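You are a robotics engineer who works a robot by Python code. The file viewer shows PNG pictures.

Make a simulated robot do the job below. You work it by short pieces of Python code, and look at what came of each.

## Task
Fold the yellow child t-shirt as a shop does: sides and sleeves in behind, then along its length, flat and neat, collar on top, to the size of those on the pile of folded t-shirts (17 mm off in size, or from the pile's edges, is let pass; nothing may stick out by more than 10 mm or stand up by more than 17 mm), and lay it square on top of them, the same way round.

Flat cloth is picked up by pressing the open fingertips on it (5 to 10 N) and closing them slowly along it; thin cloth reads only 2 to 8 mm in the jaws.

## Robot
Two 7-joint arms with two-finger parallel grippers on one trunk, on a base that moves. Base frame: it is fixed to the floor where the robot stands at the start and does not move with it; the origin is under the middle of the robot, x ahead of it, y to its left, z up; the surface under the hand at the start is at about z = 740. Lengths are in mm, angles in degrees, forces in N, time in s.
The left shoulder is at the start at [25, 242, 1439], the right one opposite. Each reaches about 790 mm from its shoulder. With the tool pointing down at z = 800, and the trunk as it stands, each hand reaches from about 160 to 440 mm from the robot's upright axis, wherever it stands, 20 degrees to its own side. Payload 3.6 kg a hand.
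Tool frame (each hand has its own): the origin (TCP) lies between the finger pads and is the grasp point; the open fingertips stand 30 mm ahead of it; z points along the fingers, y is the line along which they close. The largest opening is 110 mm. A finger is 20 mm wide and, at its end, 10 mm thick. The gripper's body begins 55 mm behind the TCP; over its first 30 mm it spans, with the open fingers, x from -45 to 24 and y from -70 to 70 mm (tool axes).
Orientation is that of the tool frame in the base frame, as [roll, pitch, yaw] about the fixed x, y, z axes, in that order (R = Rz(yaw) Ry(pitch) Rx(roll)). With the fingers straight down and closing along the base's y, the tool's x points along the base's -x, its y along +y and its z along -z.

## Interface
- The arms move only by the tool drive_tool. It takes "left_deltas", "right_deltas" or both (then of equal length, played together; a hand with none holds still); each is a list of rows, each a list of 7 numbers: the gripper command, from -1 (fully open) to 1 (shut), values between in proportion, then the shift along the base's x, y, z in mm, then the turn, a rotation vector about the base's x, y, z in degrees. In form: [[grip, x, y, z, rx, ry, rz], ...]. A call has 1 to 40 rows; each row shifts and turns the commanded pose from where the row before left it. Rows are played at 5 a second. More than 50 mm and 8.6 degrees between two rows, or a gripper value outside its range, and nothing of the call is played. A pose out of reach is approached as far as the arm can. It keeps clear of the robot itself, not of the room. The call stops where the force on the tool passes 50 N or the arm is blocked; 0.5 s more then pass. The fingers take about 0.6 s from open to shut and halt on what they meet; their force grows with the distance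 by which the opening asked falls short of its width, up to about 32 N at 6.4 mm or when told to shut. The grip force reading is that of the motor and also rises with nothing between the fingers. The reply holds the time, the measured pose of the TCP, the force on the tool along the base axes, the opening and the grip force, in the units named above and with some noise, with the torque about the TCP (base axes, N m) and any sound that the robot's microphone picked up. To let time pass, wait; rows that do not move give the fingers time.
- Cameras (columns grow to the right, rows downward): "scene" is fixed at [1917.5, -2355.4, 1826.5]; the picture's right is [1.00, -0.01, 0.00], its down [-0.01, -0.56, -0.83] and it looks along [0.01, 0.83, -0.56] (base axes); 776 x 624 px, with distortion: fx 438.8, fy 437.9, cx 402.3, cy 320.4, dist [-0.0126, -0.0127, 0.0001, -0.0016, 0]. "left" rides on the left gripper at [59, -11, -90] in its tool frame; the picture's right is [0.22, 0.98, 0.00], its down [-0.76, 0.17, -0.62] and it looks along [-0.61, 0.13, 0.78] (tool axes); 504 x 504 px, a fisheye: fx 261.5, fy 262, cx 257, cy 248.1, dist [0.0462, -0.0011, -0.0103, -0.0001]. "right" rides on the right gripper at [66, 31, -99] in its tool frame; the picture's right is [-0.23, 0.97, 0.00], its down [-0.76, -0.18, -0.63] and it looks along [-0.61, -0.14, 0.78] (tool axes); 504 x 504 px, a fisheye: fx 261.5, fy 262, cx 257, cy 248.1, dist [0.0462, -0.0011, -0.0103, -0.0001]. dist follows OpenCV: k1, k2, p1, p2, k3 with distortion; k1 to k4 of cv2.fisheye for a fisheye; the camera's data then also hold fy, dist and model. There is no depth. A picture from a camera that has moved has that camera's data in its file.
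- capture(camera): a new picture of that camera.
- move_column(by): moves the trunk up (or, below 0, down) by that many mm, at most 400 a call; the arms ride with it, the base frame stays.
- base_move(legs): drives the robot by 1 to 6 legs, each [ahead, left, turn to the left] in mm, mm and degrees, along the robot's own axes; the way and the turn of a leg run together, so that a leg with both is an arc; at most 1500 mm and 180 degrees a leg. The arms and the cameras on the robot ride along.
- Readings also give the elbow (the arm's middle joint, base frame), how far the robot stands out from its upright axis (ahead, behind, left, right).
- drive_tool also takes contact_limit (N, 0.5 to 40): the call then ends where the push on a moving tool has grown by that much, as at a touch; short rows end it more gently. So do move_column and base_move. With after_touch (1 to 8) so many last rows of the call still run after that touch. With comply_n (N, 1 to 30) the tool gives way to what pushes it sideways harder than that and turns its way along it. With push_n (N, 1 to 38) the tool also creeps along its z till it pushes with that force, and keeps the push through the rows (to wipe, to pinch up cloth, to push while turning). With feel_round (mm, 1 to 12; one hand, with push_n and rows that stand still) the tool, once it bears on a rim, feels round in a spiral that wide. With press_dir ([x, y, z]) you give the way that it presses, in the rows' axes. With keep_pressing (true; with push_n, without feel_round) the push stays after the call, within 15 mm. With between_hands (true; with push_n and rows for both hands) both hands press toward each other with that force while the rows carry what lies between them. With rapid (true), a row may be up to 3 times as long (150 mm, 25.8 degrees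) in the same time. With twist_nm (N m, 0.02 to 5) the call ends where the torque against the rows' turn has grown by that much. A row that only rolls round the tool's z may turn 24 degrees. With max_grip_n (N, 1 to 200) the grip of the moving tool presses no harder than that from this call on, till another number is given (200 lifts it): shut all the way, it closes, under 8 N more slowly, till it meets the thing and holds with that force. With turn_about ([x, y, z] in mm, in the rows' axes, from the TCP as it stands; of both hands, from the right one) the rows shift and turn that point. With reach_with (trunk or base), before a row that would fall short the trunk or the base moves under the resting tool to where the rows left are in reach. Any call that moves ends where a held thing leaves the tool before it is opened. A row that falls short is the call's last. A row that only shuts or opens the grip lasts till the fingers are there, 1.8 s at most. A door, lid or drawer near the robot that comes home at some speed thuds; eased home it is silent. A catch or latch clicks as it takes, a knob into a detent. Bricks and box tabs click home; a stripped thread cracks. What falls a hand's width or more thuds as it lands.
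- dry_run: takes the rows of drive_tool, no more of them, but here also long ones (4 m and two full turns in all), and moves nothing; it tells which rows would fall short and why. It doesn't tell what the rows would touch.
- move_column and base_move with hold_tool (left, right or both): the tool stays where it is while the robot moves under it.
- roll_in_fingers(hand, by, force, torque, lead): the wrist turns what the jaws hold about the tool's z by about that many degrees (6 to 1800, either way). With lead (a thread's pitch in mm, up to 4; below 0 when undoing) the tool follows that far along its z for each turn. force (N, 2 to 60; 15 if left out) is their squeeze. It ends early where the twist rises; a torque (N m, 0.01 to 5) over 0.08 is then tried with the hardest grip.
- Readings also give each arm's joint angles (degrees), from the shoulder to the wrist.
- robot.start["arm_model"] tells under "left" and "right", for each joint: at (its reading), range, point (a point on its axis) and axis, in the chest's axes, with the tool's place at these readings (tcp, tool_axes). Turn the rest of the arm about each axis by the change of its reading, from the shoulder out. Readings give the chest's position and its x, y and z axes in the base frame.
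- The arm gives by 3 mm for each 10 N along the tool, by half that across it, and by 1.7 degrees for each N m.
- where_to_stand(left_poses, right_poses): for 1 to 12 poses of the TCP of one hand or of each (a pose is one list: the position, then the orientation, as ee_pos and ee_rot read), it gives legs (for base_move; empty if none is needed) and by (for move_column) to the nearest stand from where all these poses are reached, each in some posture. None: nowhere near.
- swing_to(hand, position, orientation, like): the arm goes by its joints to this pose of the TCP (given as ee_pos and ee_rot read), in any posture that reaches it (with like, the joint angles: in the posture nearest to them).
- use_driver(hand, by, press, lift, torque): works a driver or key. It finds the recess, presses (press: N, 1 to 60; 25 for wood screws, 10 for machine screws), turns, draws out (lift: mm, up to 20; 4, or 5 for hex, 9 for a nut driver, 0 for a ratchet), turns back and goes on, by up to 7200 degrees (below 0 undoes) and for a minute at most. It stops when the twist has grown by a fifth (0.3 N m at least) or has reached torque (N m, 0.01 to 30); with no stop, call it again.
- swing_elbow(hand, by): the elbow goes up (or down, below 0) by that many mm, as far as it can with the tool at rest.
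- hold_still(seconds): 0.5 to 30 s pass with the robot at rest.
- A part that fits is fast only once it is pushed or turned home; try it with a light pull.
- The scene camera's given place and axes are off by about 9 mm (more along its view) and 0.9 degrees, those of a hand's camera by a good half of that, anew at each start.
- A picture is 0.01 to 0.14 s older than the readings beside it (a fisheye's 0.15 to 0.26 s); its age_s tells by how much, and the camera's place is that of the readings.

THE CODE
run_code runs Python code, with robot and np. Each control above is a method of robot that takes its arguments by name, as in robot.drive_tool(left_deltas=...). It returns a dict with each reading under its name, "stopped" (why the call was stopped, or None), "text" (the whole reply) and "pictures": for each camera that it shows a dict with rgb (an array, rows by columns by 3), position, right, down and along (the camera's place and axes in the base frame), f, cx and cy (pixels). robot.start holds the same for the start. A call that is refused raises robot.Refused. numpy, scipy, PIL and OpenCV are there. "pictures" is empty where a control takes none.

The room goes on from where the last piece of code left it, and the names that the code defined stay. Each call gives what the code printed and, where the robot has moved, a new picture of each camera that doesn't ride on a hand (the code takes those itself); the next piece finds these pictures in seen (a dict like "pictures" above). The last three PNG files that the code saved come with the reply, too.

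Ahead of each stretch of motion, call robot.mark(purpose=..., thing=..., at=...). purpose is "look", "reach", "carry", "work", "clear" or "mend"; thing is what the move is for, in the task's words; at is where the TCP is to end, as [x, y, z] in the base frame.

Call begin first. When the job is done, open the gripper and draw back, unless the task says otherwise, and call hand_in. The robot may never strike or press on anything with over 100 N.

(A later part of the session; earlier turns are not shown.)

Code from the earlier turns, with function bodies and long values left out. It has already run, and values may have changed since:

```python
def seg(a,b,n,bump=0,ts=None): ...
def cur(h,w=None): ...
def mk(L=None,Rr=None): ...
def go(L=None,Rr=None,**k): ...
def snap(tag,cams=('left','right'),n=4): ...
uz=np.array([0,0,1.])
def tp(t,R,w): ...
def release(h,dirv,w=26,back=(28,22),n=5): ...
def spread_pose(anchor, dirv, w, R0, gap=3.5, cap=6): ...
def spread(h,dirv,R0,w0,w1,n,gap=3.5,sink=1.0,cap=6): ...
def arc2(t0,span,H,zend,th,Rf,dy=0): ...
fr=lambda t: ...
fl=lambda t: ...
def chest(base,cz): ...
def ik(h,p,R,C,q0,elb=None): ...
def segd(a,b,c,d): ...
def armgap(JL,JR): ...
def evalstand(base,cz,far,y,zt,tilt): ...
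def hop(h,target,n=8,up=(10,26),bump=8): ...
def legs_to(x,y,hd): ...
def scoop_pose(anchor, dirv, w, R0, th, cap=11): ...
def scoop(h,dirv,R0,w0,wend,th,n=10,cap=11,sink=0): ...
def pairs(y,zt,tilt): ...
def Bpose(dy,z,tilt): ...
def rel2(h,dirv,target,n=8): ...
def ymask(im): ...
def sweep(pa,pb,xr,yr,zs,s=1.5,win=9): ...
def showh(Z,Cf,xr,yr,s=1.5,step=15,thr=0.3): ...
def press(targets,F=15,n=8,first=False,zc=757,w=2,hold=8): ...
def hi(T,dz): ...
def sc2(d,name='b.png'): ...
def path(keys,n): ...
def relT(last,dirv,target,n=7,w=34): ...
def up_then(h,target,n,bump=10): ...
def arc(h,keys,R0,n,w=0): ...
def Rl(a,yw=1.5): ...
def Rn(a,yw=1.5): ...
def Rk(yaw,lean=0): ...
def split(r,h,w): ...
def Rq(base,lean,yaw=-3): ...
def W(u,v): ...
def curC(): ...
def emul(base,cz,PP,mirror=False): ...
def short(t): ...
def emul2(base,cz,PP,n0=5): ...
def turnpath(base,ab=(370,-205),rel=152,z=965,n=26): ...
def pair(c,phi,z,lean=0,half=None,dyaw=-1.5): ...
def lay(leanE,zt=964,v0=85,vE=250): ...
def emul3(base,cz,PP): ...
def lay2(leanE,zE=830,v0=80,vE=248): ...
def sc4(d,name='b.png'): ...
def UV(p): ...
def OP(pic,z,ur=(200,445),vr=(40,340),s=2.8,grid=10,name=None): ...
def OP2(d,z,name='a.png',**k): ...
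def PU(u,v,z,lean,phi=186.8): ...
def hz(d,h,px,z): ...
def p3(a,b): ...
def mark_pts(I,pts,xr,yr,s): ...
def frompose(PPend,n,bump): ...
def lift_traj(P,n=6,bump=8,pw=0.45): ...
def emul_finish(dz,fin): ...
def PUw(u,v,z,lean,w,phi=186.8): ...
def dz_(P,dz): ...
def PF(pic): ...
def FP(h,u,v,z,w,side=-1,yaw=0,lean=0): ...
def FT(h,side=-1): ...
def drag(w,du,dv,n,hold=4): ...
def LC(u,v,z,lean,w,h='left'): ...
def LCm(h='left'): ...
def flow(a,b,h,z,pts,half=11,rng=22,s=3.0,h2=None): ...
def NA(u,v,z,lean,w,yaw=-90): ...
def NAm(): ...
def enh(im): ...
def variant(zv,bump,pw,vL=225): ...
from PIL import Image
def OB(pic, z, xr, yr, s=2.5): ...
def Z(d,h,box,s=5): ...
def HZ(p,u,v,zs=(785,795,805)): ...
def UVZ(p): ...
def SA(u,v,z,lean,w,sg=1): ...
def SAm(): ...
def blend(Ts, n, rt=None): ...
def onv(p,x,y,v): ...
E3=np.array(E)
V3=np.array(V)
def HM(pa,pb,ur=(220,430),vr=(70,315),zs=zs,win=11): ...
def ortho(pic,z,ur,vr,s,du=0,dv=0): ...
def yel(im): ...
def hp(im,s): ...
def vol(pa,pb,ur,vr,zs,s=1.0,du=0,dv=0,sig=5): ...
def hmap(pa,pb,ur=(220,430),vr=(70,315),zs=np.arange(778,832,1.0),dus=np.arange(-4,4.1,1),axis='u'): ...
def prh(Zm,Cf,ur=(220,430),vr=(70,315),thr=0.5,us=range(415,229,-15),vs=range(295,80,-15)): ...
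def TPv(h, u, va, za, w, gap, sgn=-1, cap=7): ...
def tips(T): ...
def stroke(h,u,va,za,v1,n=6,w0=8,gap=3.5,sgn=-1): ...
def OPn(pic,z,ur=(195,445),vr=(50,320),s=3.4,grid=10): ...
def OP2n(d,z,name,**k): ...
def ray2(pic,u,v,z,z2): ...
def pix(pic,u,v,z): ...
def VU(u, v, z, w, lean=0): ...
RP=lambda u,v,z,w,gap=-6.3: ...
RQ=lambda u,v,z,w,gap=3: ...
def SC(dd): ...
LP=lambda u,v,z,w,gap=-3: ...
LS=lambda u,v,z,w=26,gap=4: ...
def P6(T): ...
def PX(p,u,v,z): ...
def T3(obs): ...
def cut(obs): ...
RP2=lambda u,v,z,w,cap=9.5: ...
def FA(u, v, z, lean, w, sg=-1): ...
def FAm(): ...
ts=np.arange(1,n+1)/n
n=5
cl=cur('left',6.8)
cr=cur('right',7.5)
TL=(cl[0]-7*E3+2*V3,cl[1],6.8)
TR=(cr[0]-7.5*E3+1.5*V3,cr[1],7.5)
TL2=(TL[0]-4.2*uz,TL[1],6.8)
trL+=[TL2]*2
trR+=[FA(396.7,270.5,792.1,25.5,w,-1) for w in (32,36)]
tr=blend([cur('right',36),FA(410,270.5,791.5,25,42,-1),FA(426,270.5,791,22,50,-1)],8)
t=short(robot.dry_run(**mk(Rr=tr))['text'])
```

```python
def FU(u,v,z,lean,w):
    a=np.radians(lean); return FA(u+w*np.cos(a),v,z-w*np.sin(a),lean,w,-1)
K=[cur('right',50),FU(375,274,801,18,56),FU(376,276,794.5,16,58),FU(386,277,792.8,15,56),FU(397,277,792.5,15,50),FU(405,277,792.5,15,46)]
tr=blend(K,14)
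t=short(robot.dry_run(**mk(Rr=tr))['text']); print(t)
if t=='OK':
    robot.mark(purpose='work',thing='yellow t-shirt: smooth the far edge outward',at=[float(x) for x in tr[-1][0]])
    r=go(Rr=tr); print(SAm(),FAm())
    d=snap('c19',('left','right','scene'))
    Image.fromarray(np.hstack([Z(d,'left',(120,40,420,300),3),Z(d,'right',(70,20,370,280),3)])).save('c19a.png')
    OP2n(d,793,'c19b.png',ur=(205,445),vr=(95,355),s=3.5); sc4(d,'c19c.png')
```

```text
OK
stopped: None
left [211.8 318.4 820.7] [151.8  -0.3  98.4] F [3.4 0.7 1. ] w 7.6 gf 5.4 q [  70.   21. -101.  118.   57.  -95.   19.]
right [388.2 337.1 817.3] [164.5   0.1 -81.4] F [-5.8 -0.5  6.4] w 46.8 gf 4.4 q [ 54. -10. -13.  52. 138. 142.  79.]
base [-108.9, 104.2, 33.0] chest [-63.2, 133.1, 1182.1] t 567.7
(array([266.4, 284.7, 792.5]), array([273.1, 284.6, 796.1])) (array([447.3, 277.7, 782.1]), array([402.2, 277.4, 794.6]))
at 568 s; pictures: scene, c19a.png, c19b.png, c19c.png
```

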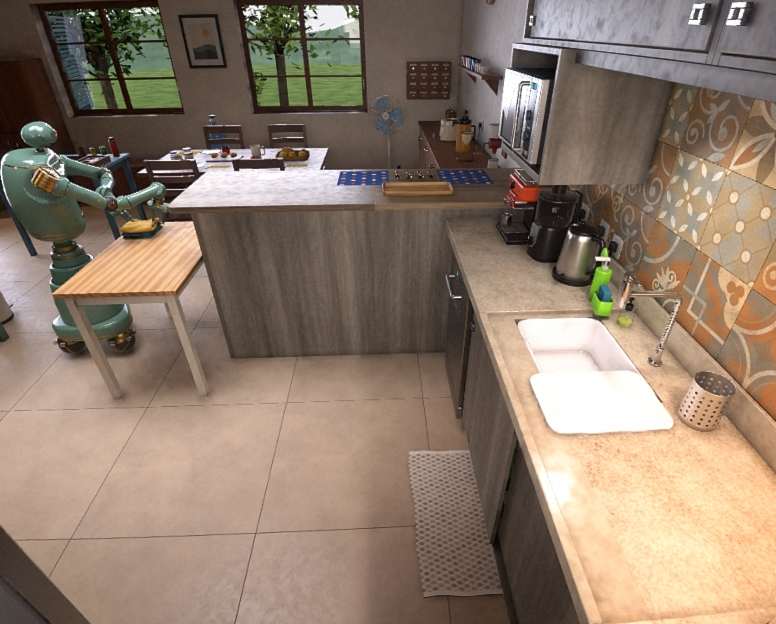

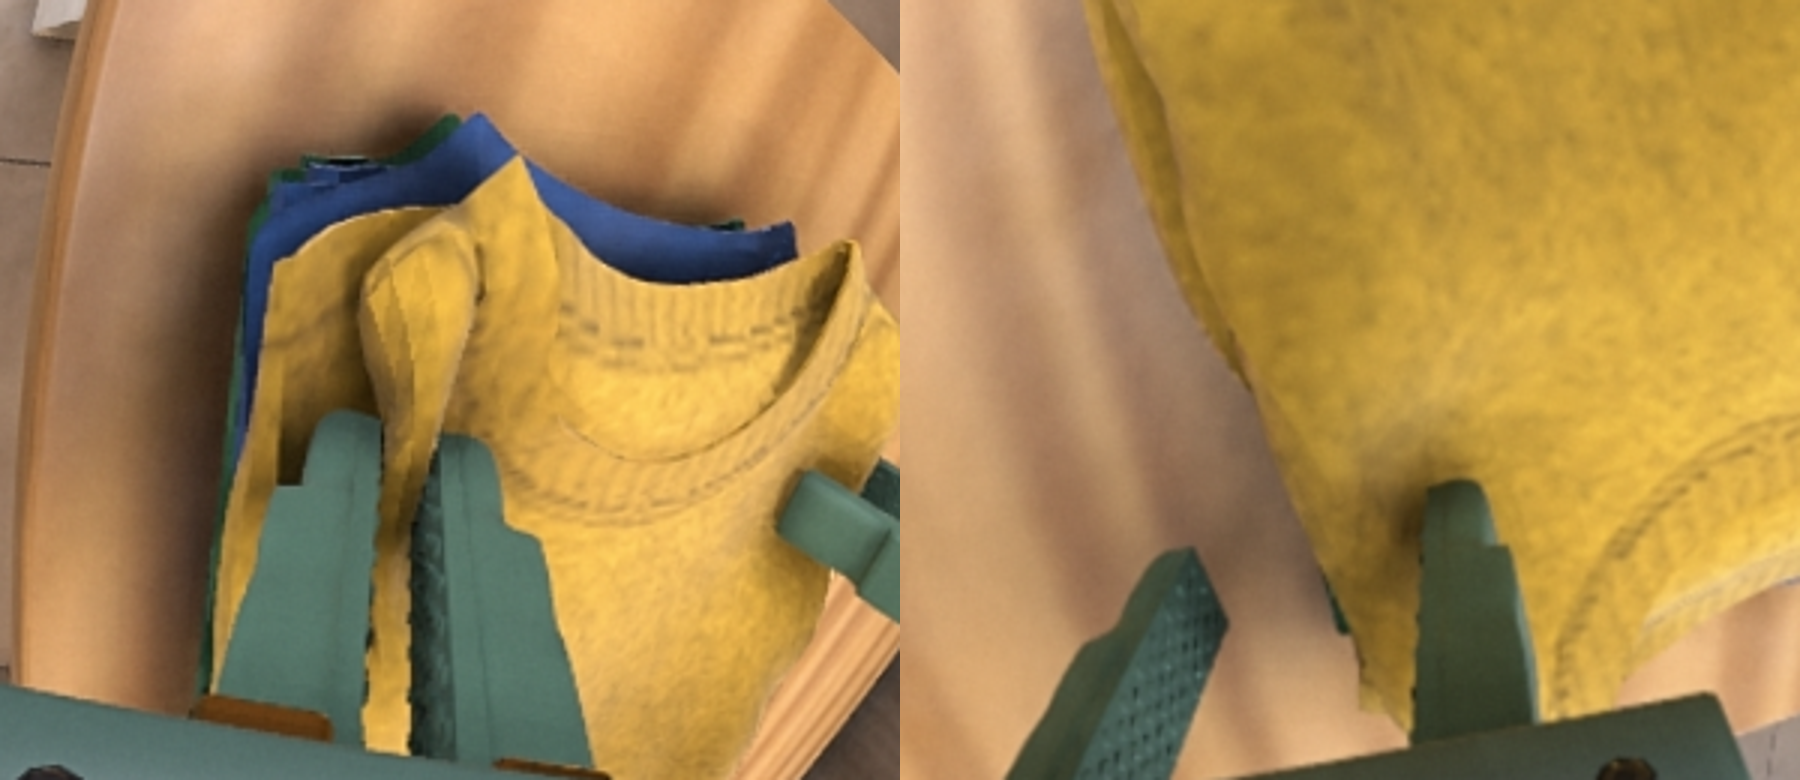

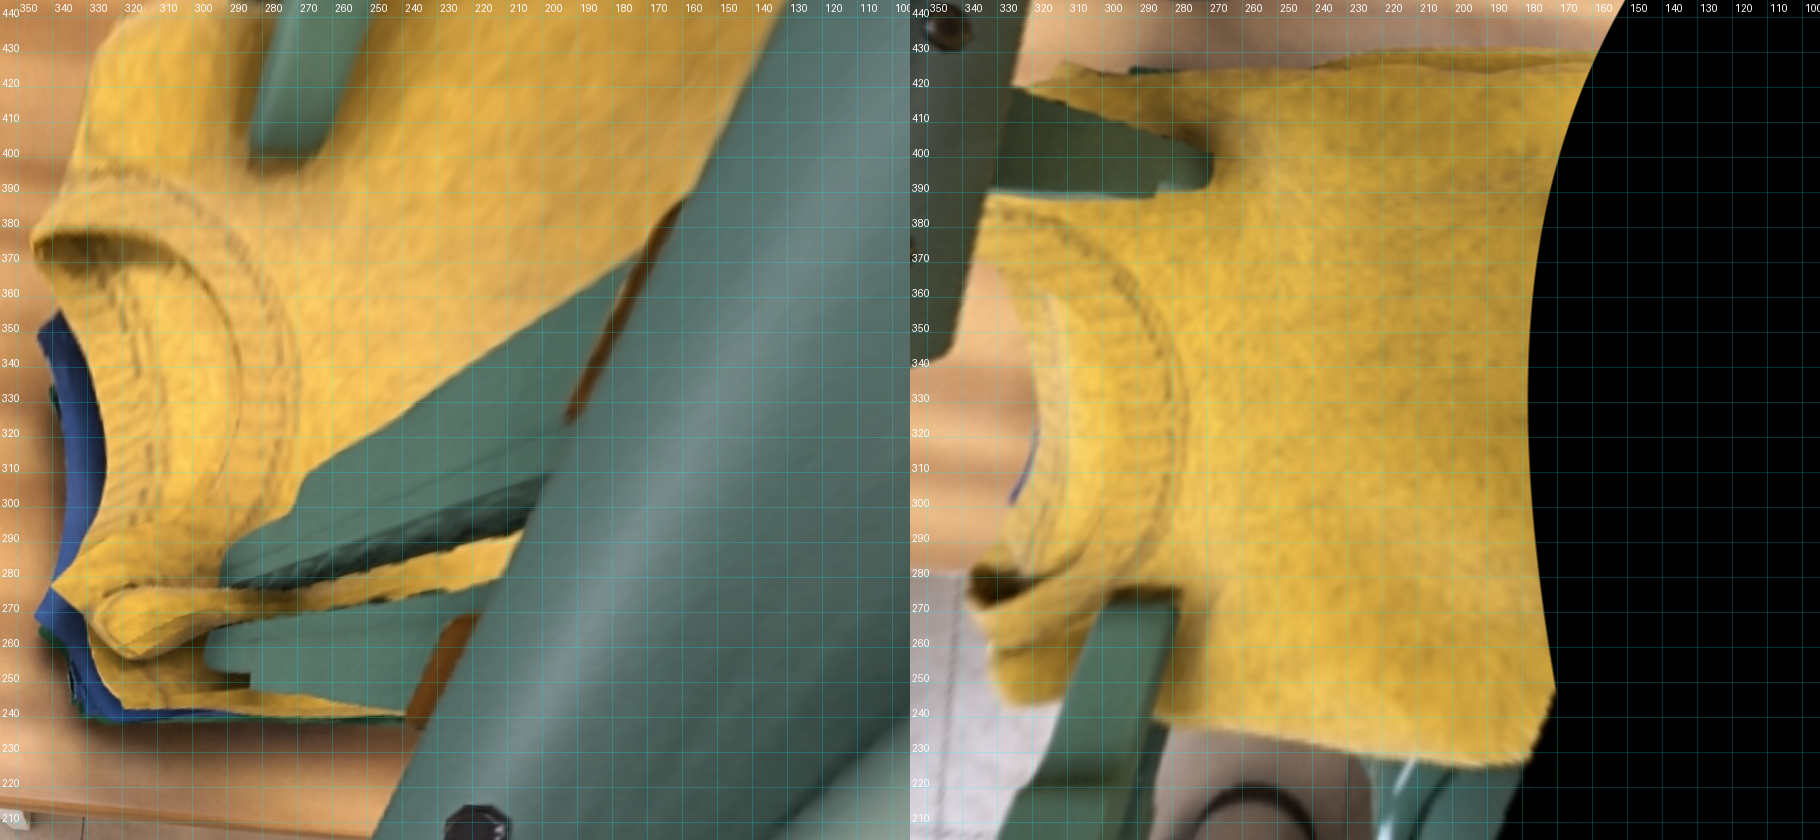

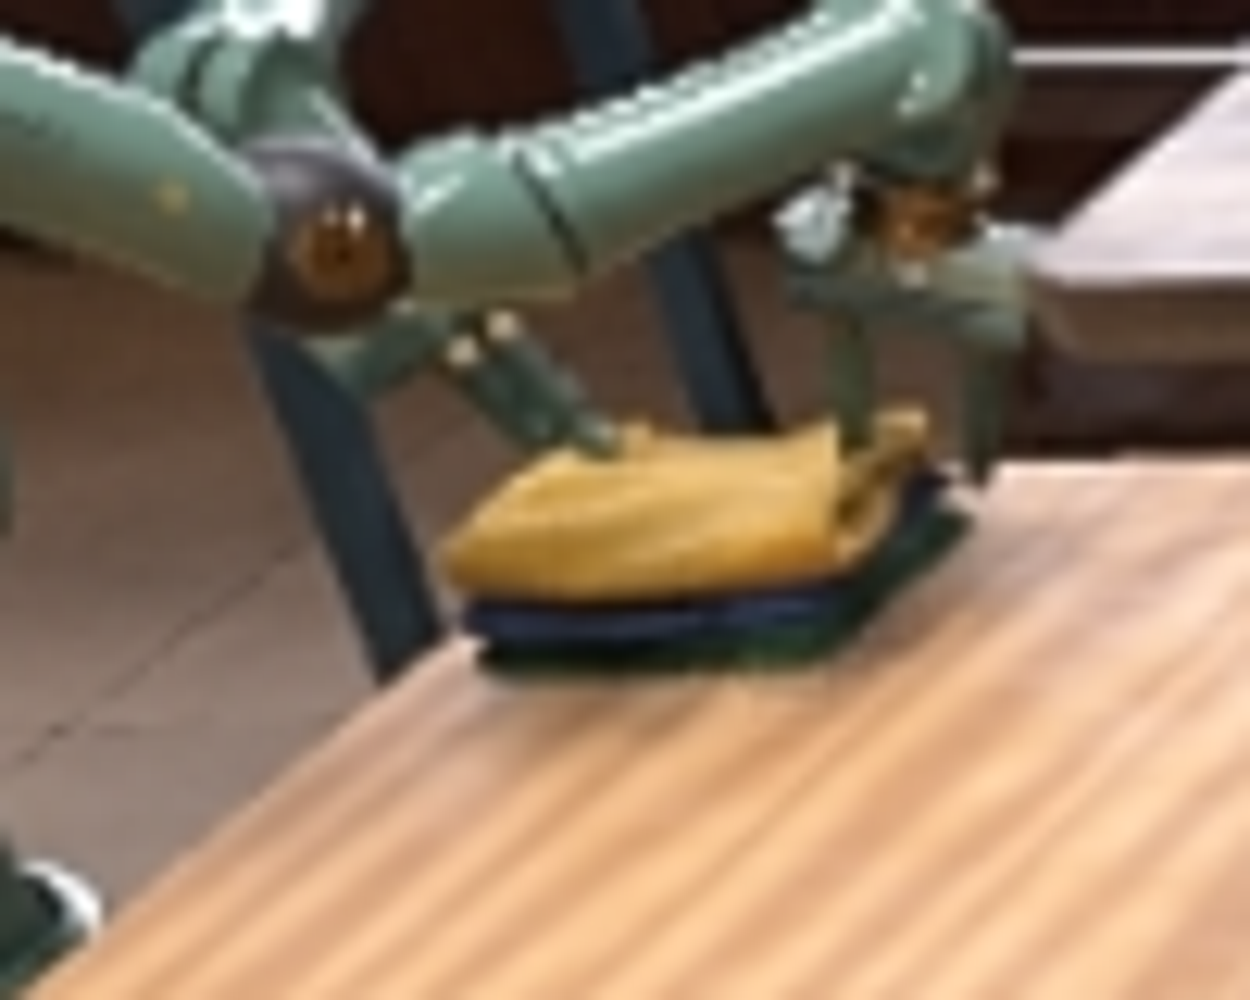

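```python
cr=cur('right',46); cl=cur('left',6.8)
TR=FA(440,190,832,10,40,-1)
trR=blend([cr,(cr[0]+10*uz-1.5*E3,cr[1],46),(cr[0]+35*uz-15*V3,cr[1],44),TR],12)
TL=(cl[0]-8.5*E3+1.5*V3+0.5*uz,cl[1],6.8)
trL=[cl]*3+seg(cl,TL,7)+[TL]*2
t=short(robot.dry_run(**mk(L=trL,Rr=trR))['text']); print(t)
if t=='OK':
    robot.mark(purpose='work',thing='yellow t-shirt: centre it on the pile',at=[float(x) for x in TL[0]])
    r=go(L=trL,Rr=trR); print(SAm(),FAm())
    d=snap('c20',('left','right','scene'))
    Image.fromarray(np.hstack([Z(d,'left',(120,40,420,300),3),Z(d,'right',(90,40,390,300),3)])).save('c20a.png')
    OP2n(d,795,'c20b.png',ur=(205,445),vr=(95,355),s=3.5); sc4(d,'c20c.png')
```

```text
OK
stopped: stopped in row 4 (left hand): the held thing left the tool; the commanded pose is now the measured one
left [211.4 318.8 820. ] [151.7  -0.2  98.4] F [0.1 0.2 0.8] w 7.6 gf 2.8 q [  70.   21. -101.  118.   57.  -95.   19.]
right [389.3 334.4 830.5] [165.4   0.1 -81.4] F [ 0.9 -0.2 -0.3] w 44.2 gf 0.0 q [ 54.  -9. -16.  56. 136. 147.  76.]
base [-108.9, 104.2, 33.0] chest [-62.4, 133.4, 1182.0] t 568.8
(array([266.1, 285.1, 791.8]), array([272.8, 285.1, 795.4])) (array([447.3, 274.8, 795.9]), array([404.5, 274.6, 807. ]))
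at 569 s; pictures: scene, c20a.png, c20b.png, c20c.png
```

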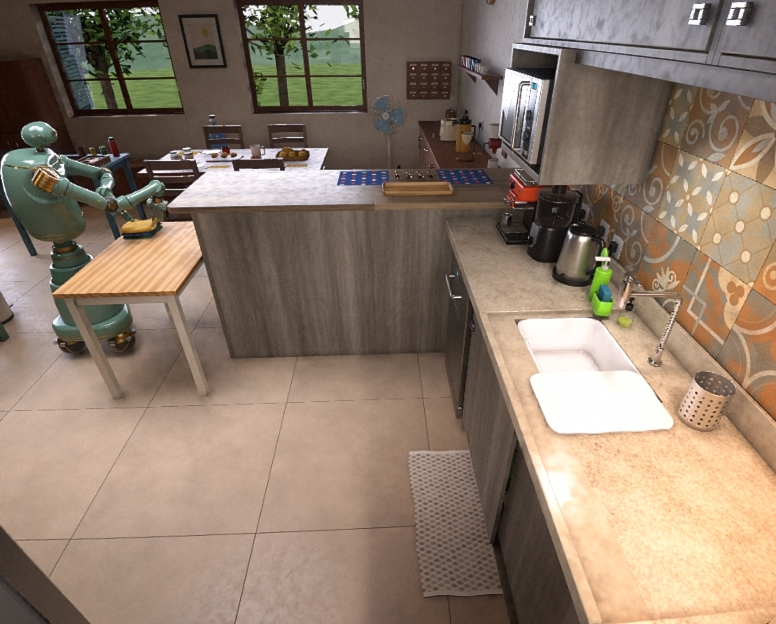

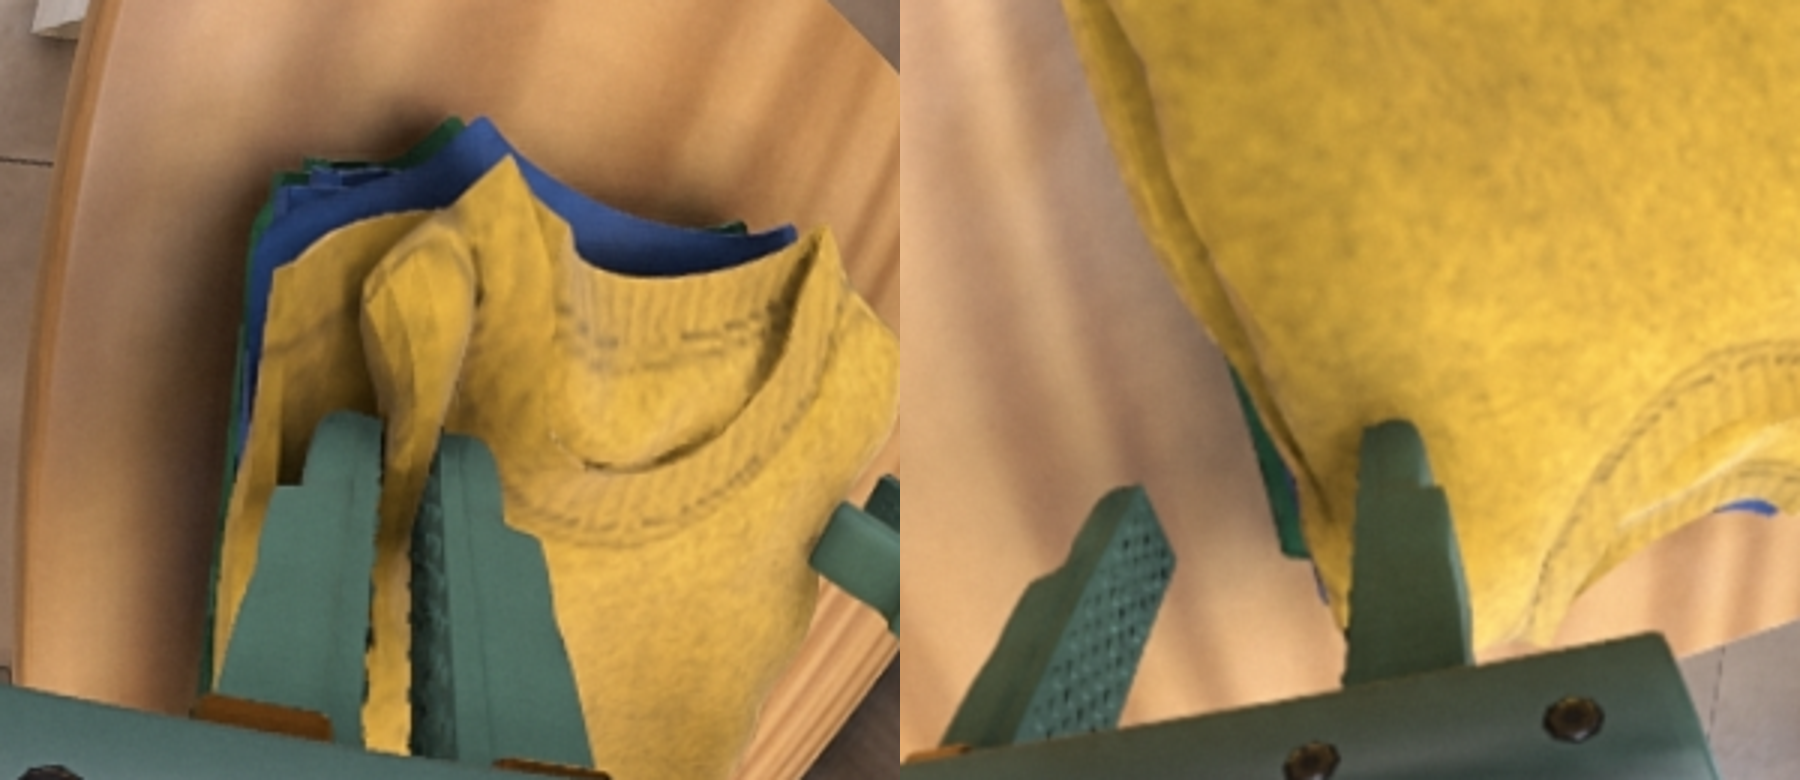

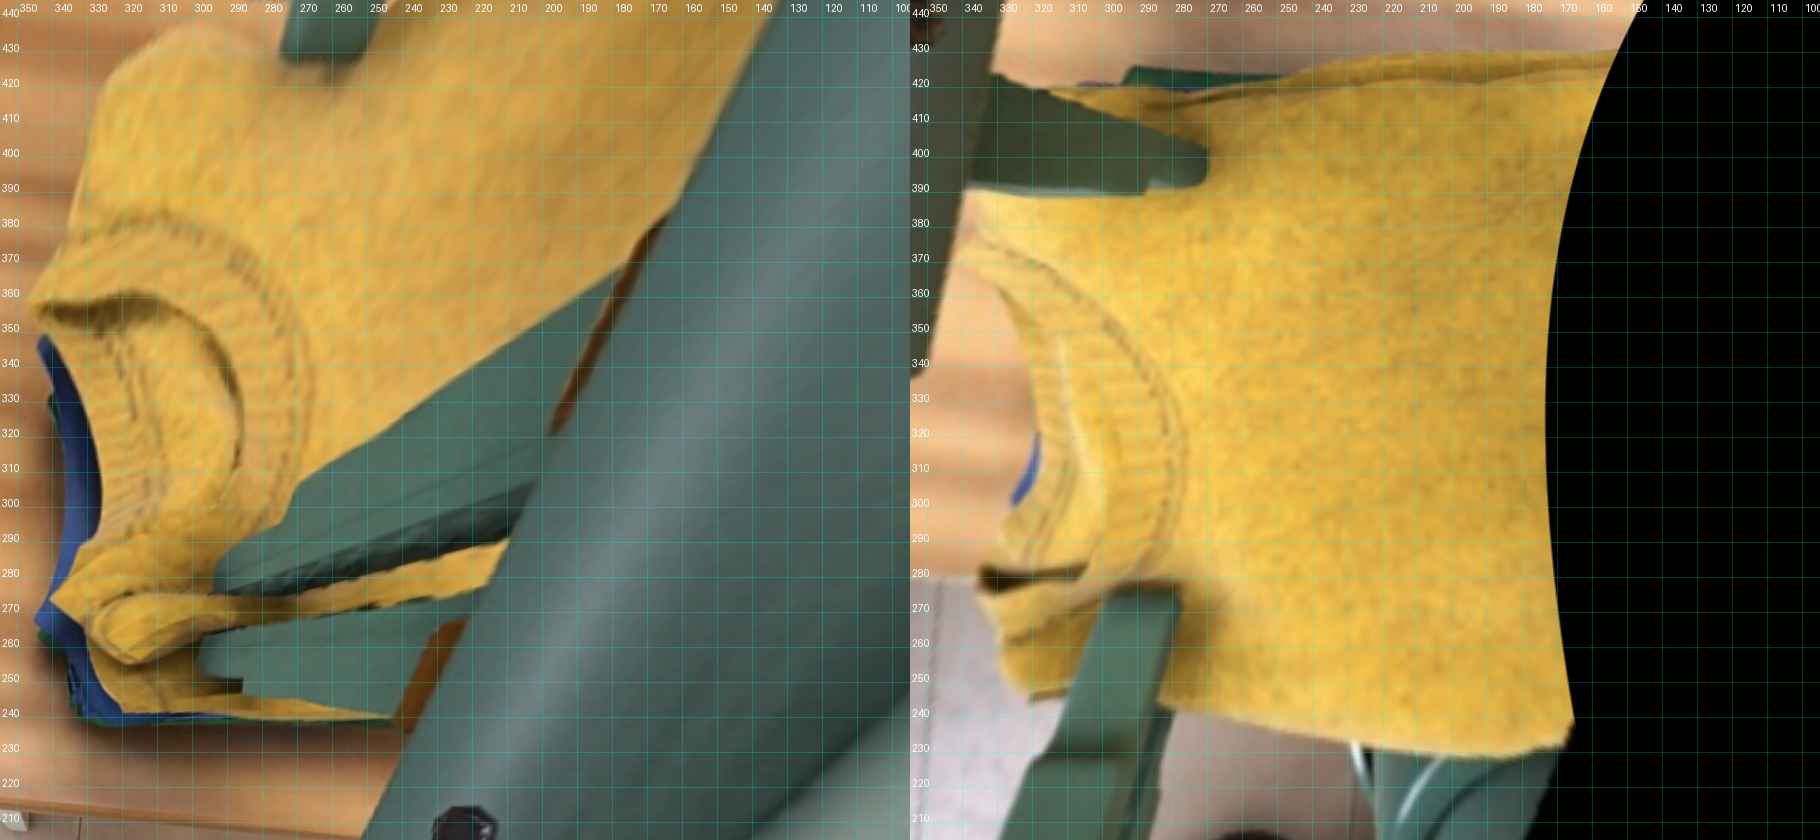

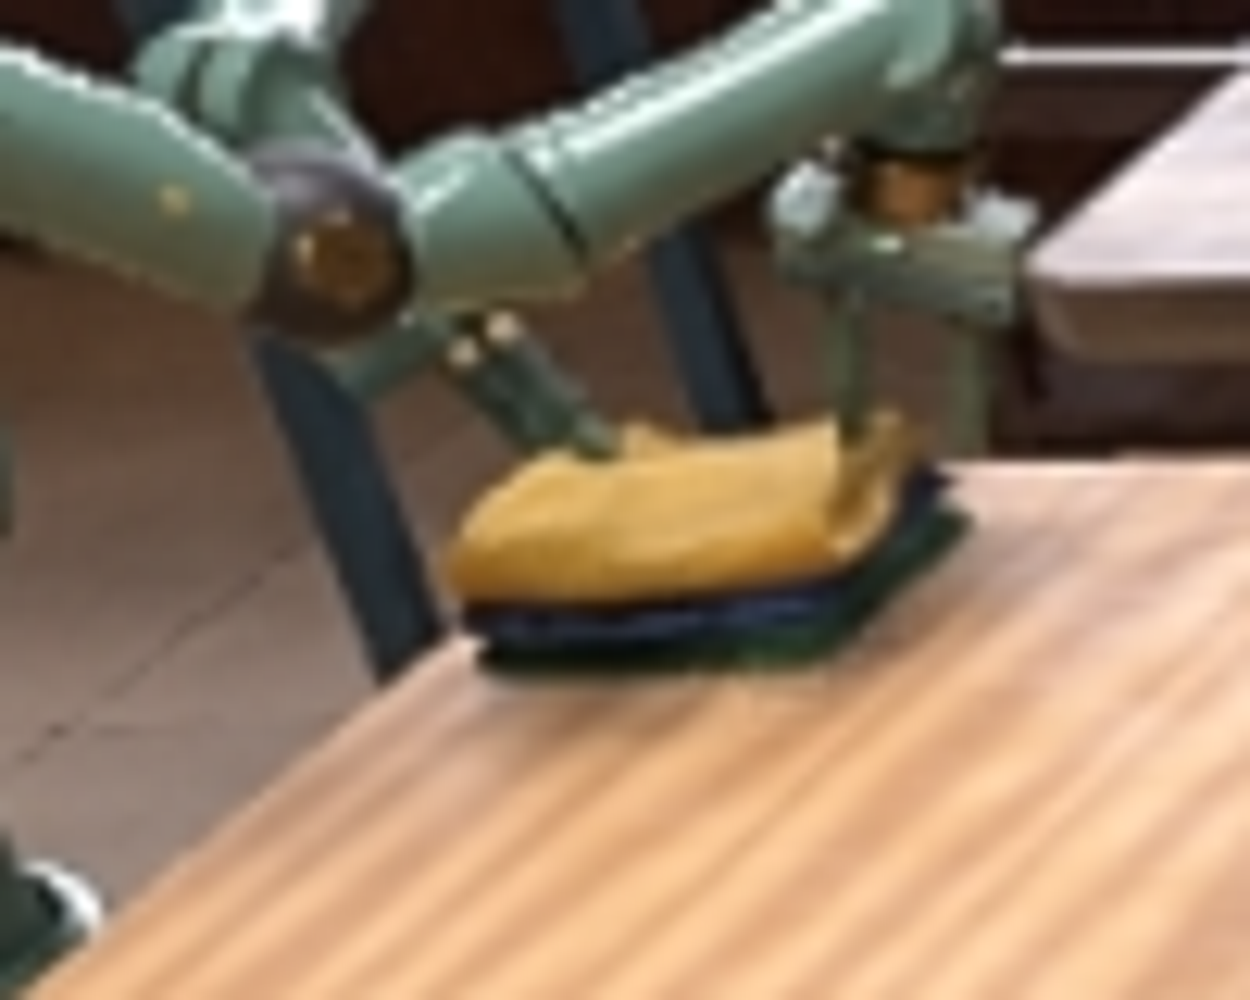

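```python
cr=cur('right',44); cl=cur('left',6.0)
TR=FA(440,190,832,10,40,-1)
trR=blend([cr,(cr[0]+24*uz-12*V3,cr[1],44),TR],10)
TL=(cl[0]-7.5*E3+1.5*V3+0.8*uz,cl[1],6.0)
trL=[cl]*2+seg(cl,TL,7)+[TL]
t=short(robot.dry_run(**mk(L=trL,Rr=trR))['text']); print(t)
if t=='OK':
    robot.mark(purpose='work',thing='yellow t-shirt: centre it on the pile',at=[float(x) for x in TL[0]])
    r=go(L=trL,Rr=trR); print(SAm(),FAm())
    d=snap('c21',('left','right','scene'))
    Image.fromarray(np.hstack([Z(d,'left',(120,40,420,300),3),Z(d,'right',(90,40,390,300),3)])).save('c21a.png')
    OP2n(d,795,'c21b.png',ur=(205,445),vr=(95,355),s=3.5); sc4(d,'c21c.png')
```

```text
OK
stopped: stopped in row 3 (left hand): the held thing left the tool; the commanded pose is now the measured one
left [210.6 319.1 821.7] [151.7  -0.1  98.4] F [0.5 0.2 1.2] w 19.3 gf 0.0 q [  70.   21. -101.  119.   57.  -96.   20.]
right [389.5 332.9 837.8] [165.3   0.  -81.4] F [ 0.5  0.  -0.2] w 44.2 gf 0.0 q [ 54.  -8. -17.  58. 136. 150.  75.]
base [-108.9, 104.2, 33.0] chest [-62.6, 133.9, 1182.0] t 569.8
(array([260.2, 285.4, 790.7]), array([277.2, 285.4, 799.9])) (array([447.2, 273.3, 803.2]), array([404.5, 273. , 814.4]))
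at 571 s; pictures: scene, c21a.png, c21b.png, c21c.png
```

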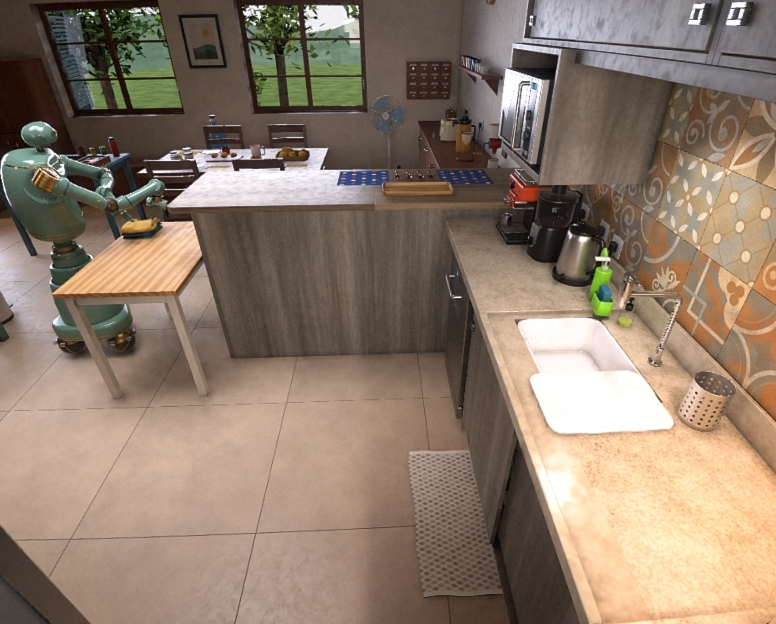

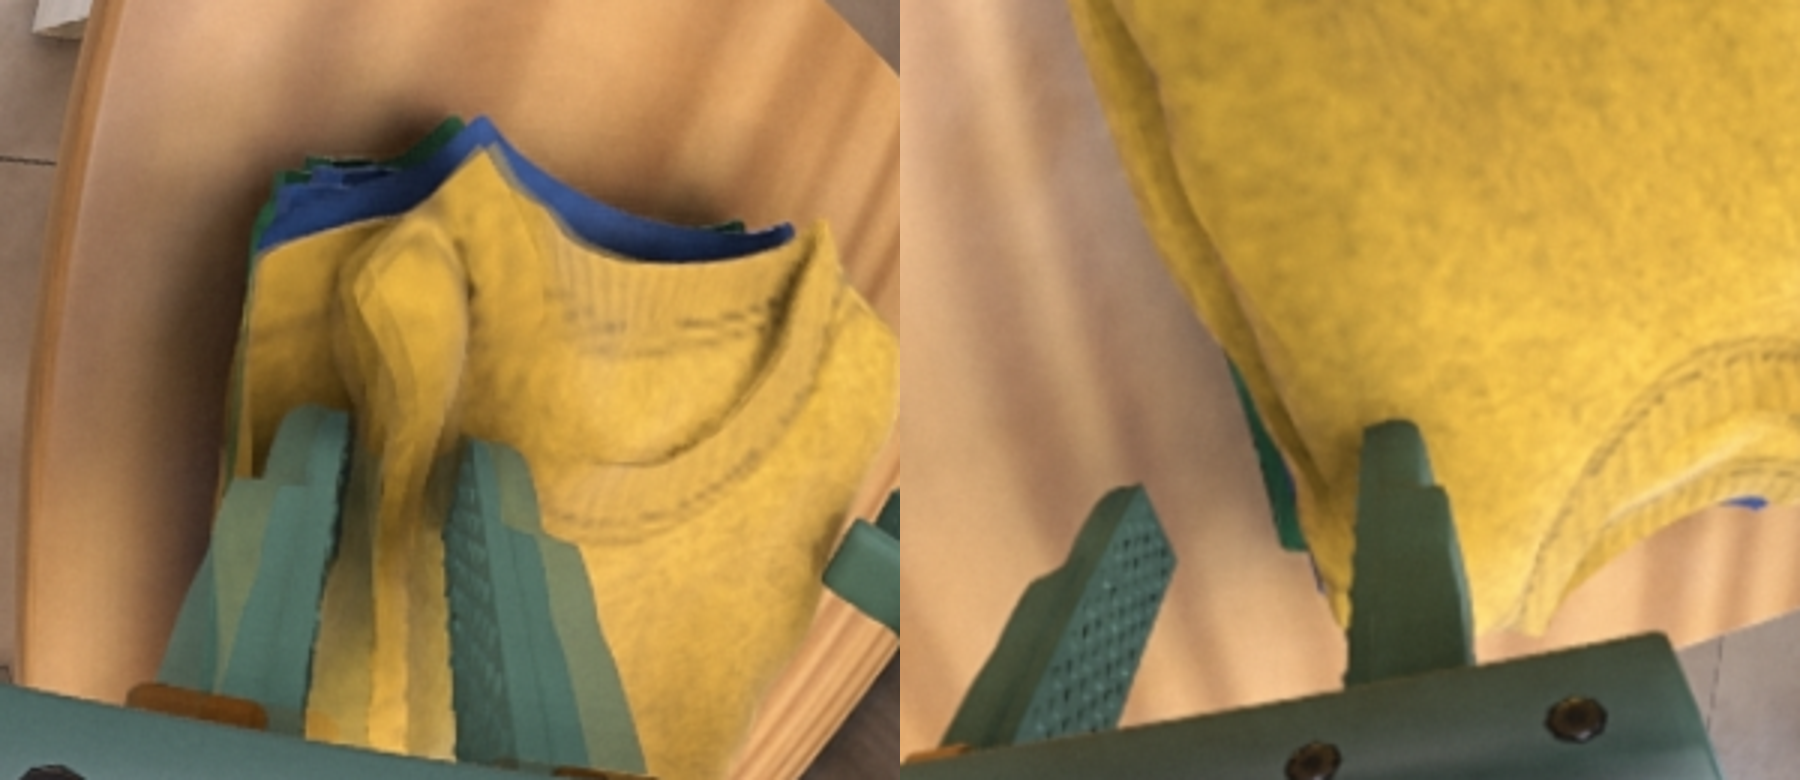

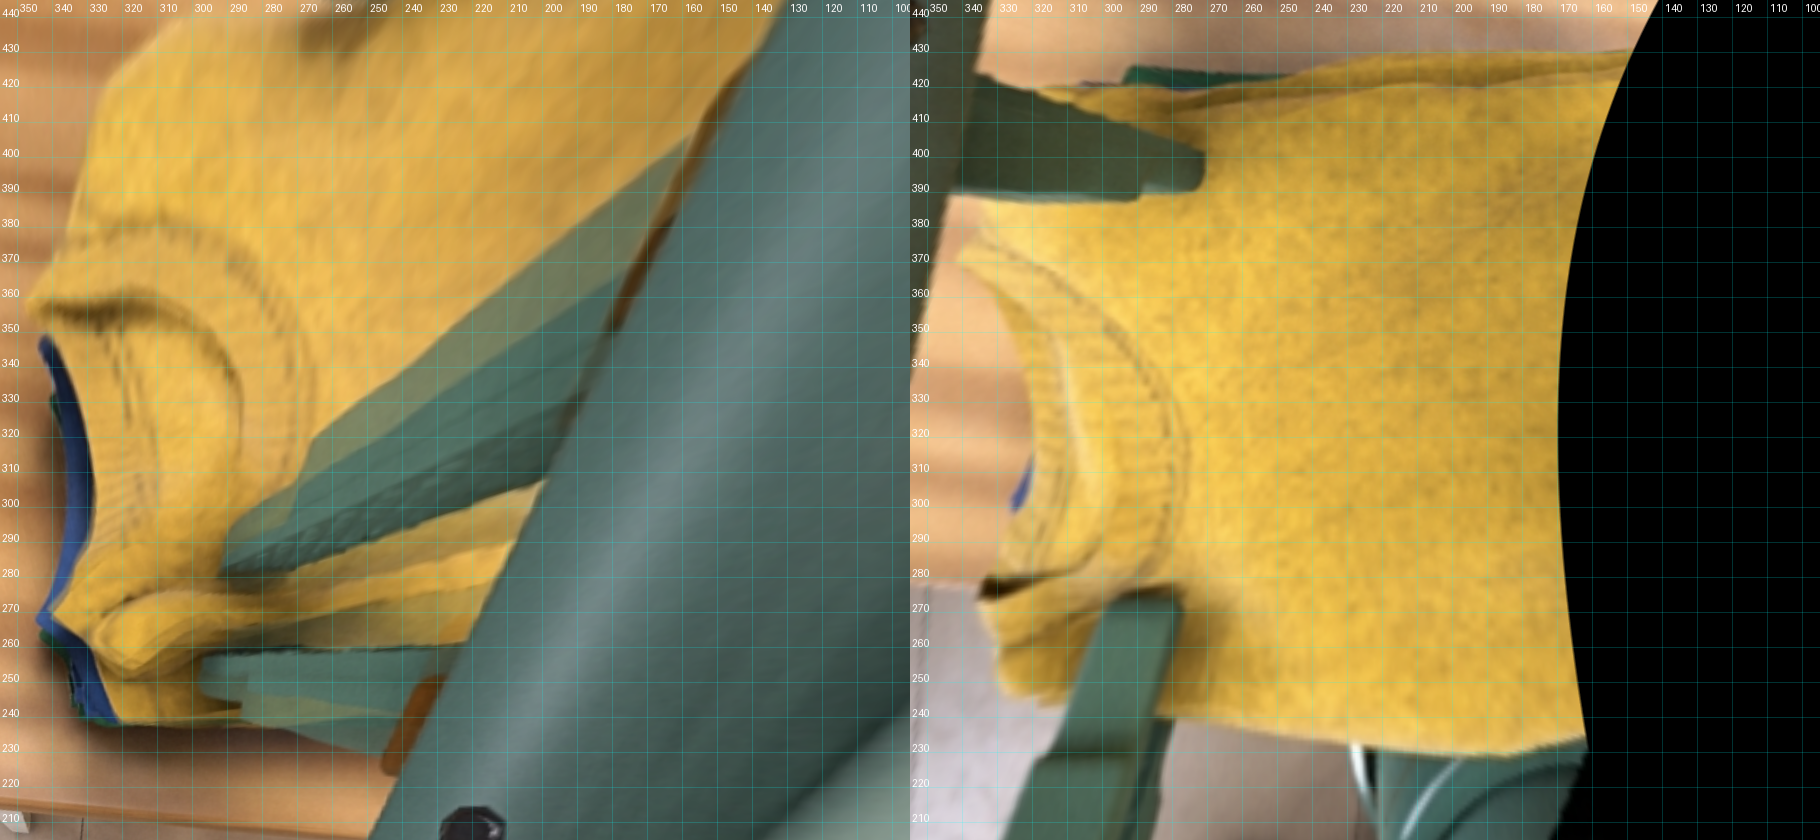

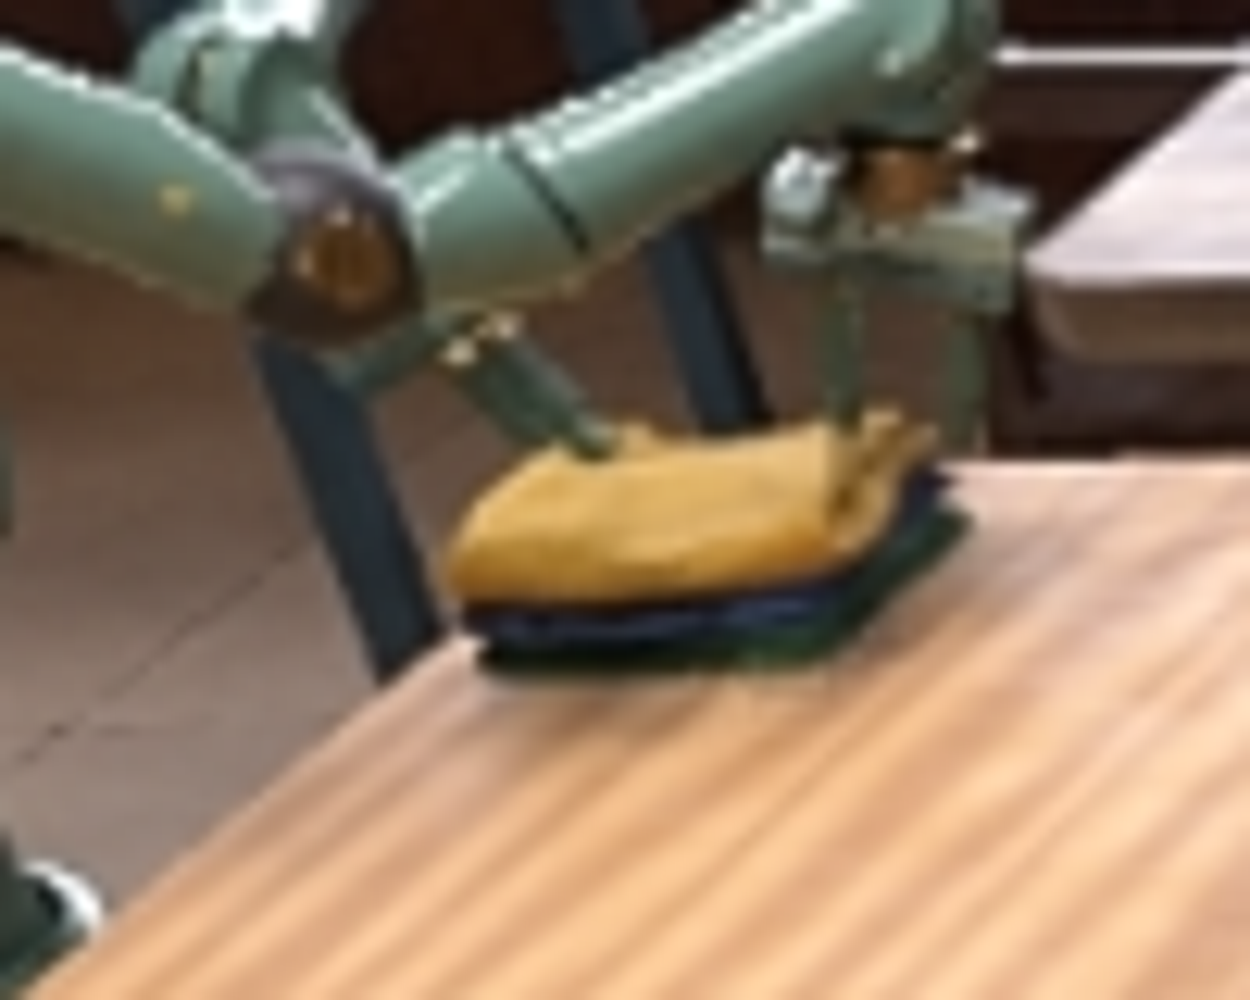

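```python
rr=robot.capture(camera='left'); print({k:rr[k] for k in ('left_width','left_grip_force','left_contact_force','left_ee_pos') if k in rr})
d=snap('c22',('left','right'))
Image.fromarray(np.hstack([Z(d,'left',(120,40,420,300),3),Z(d,'right',(90,40,390,300),3)])).save('c22a.png')
```

```text
{}
at 571 s; pictures: c22a.png
```

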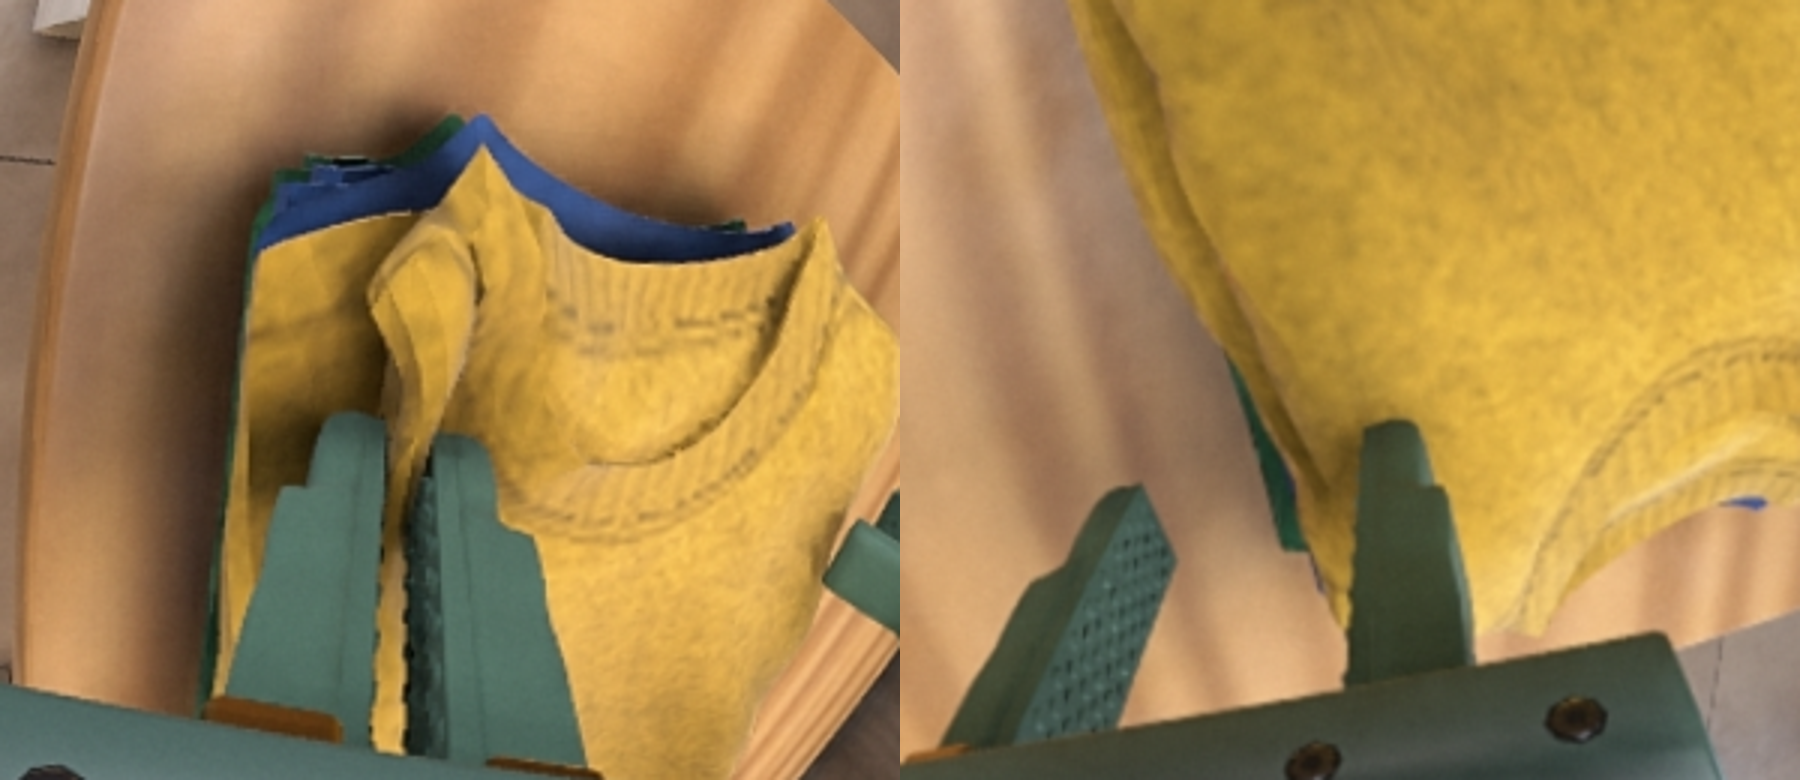

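```python
cr=cur('right',44); cl=cur('left',6.0)
TR=FA(440,190,832,10,36,-1)
trR=blend([cr,(cr[0]+16*uz-14*V3,cr[1],40),TR],9)
TL=(cl[0]-6.5*E3+1.0*V3+0.3*uz,cl[1],6.0)
trL=seg(cl,TL,7)+[TL]*2
t=short(robot.dry_run(**mk(L=trL,Rr=trR))['text']); print(t)
if t=='OK':
    robot.mark(purpose='work',thing='yellow t-shirt: centre it on the pile',at=[float(x) for x in TL[0]])
    r=go(L=trL,Rr=trR); print(SAm(),FAm())
    d=snap('c23',('left','right','scene'))
    Image.fromarray(np.hstack([Z(d,'left',(120,40,420,300),3),Z(d,'right',(90,40,390,300),3)])).save('c23a.png')
    OP2n(d,795,'c23b.png',ur=(205,445),vr=(95,355),s=3.5); sc4(d,'c23c.png')
```

```text
OK
stopped: None
left [204.3 318.1 820.8] [151.8  -0.2  98.5] F [0.5 0.  0.7] w 5.9 gf 14.6 q [  70.   22. -101.  120.   57.  -96.   20.]
right [395.7 248.9 863.9] [170.    0.1 -81.6] F [0.9 0.2 0. ] w 36.1 gf 0.0 q [ 49.  14. -32.  86. 147. 165.  76.]
base [-108.9, 104.2, 33.0] chest [-62.4, 133.4, 1182.0] t 573.2
(array([259.7, 285.4, 793. ]), array([264.9, 285.4, 795.8])) (array([440.1, 189.3, 831.2]), array([404.5, 189.2, 837.5]))
at 573 s; pictures: scene, c23a.png, c23b.png, c23c.png
```

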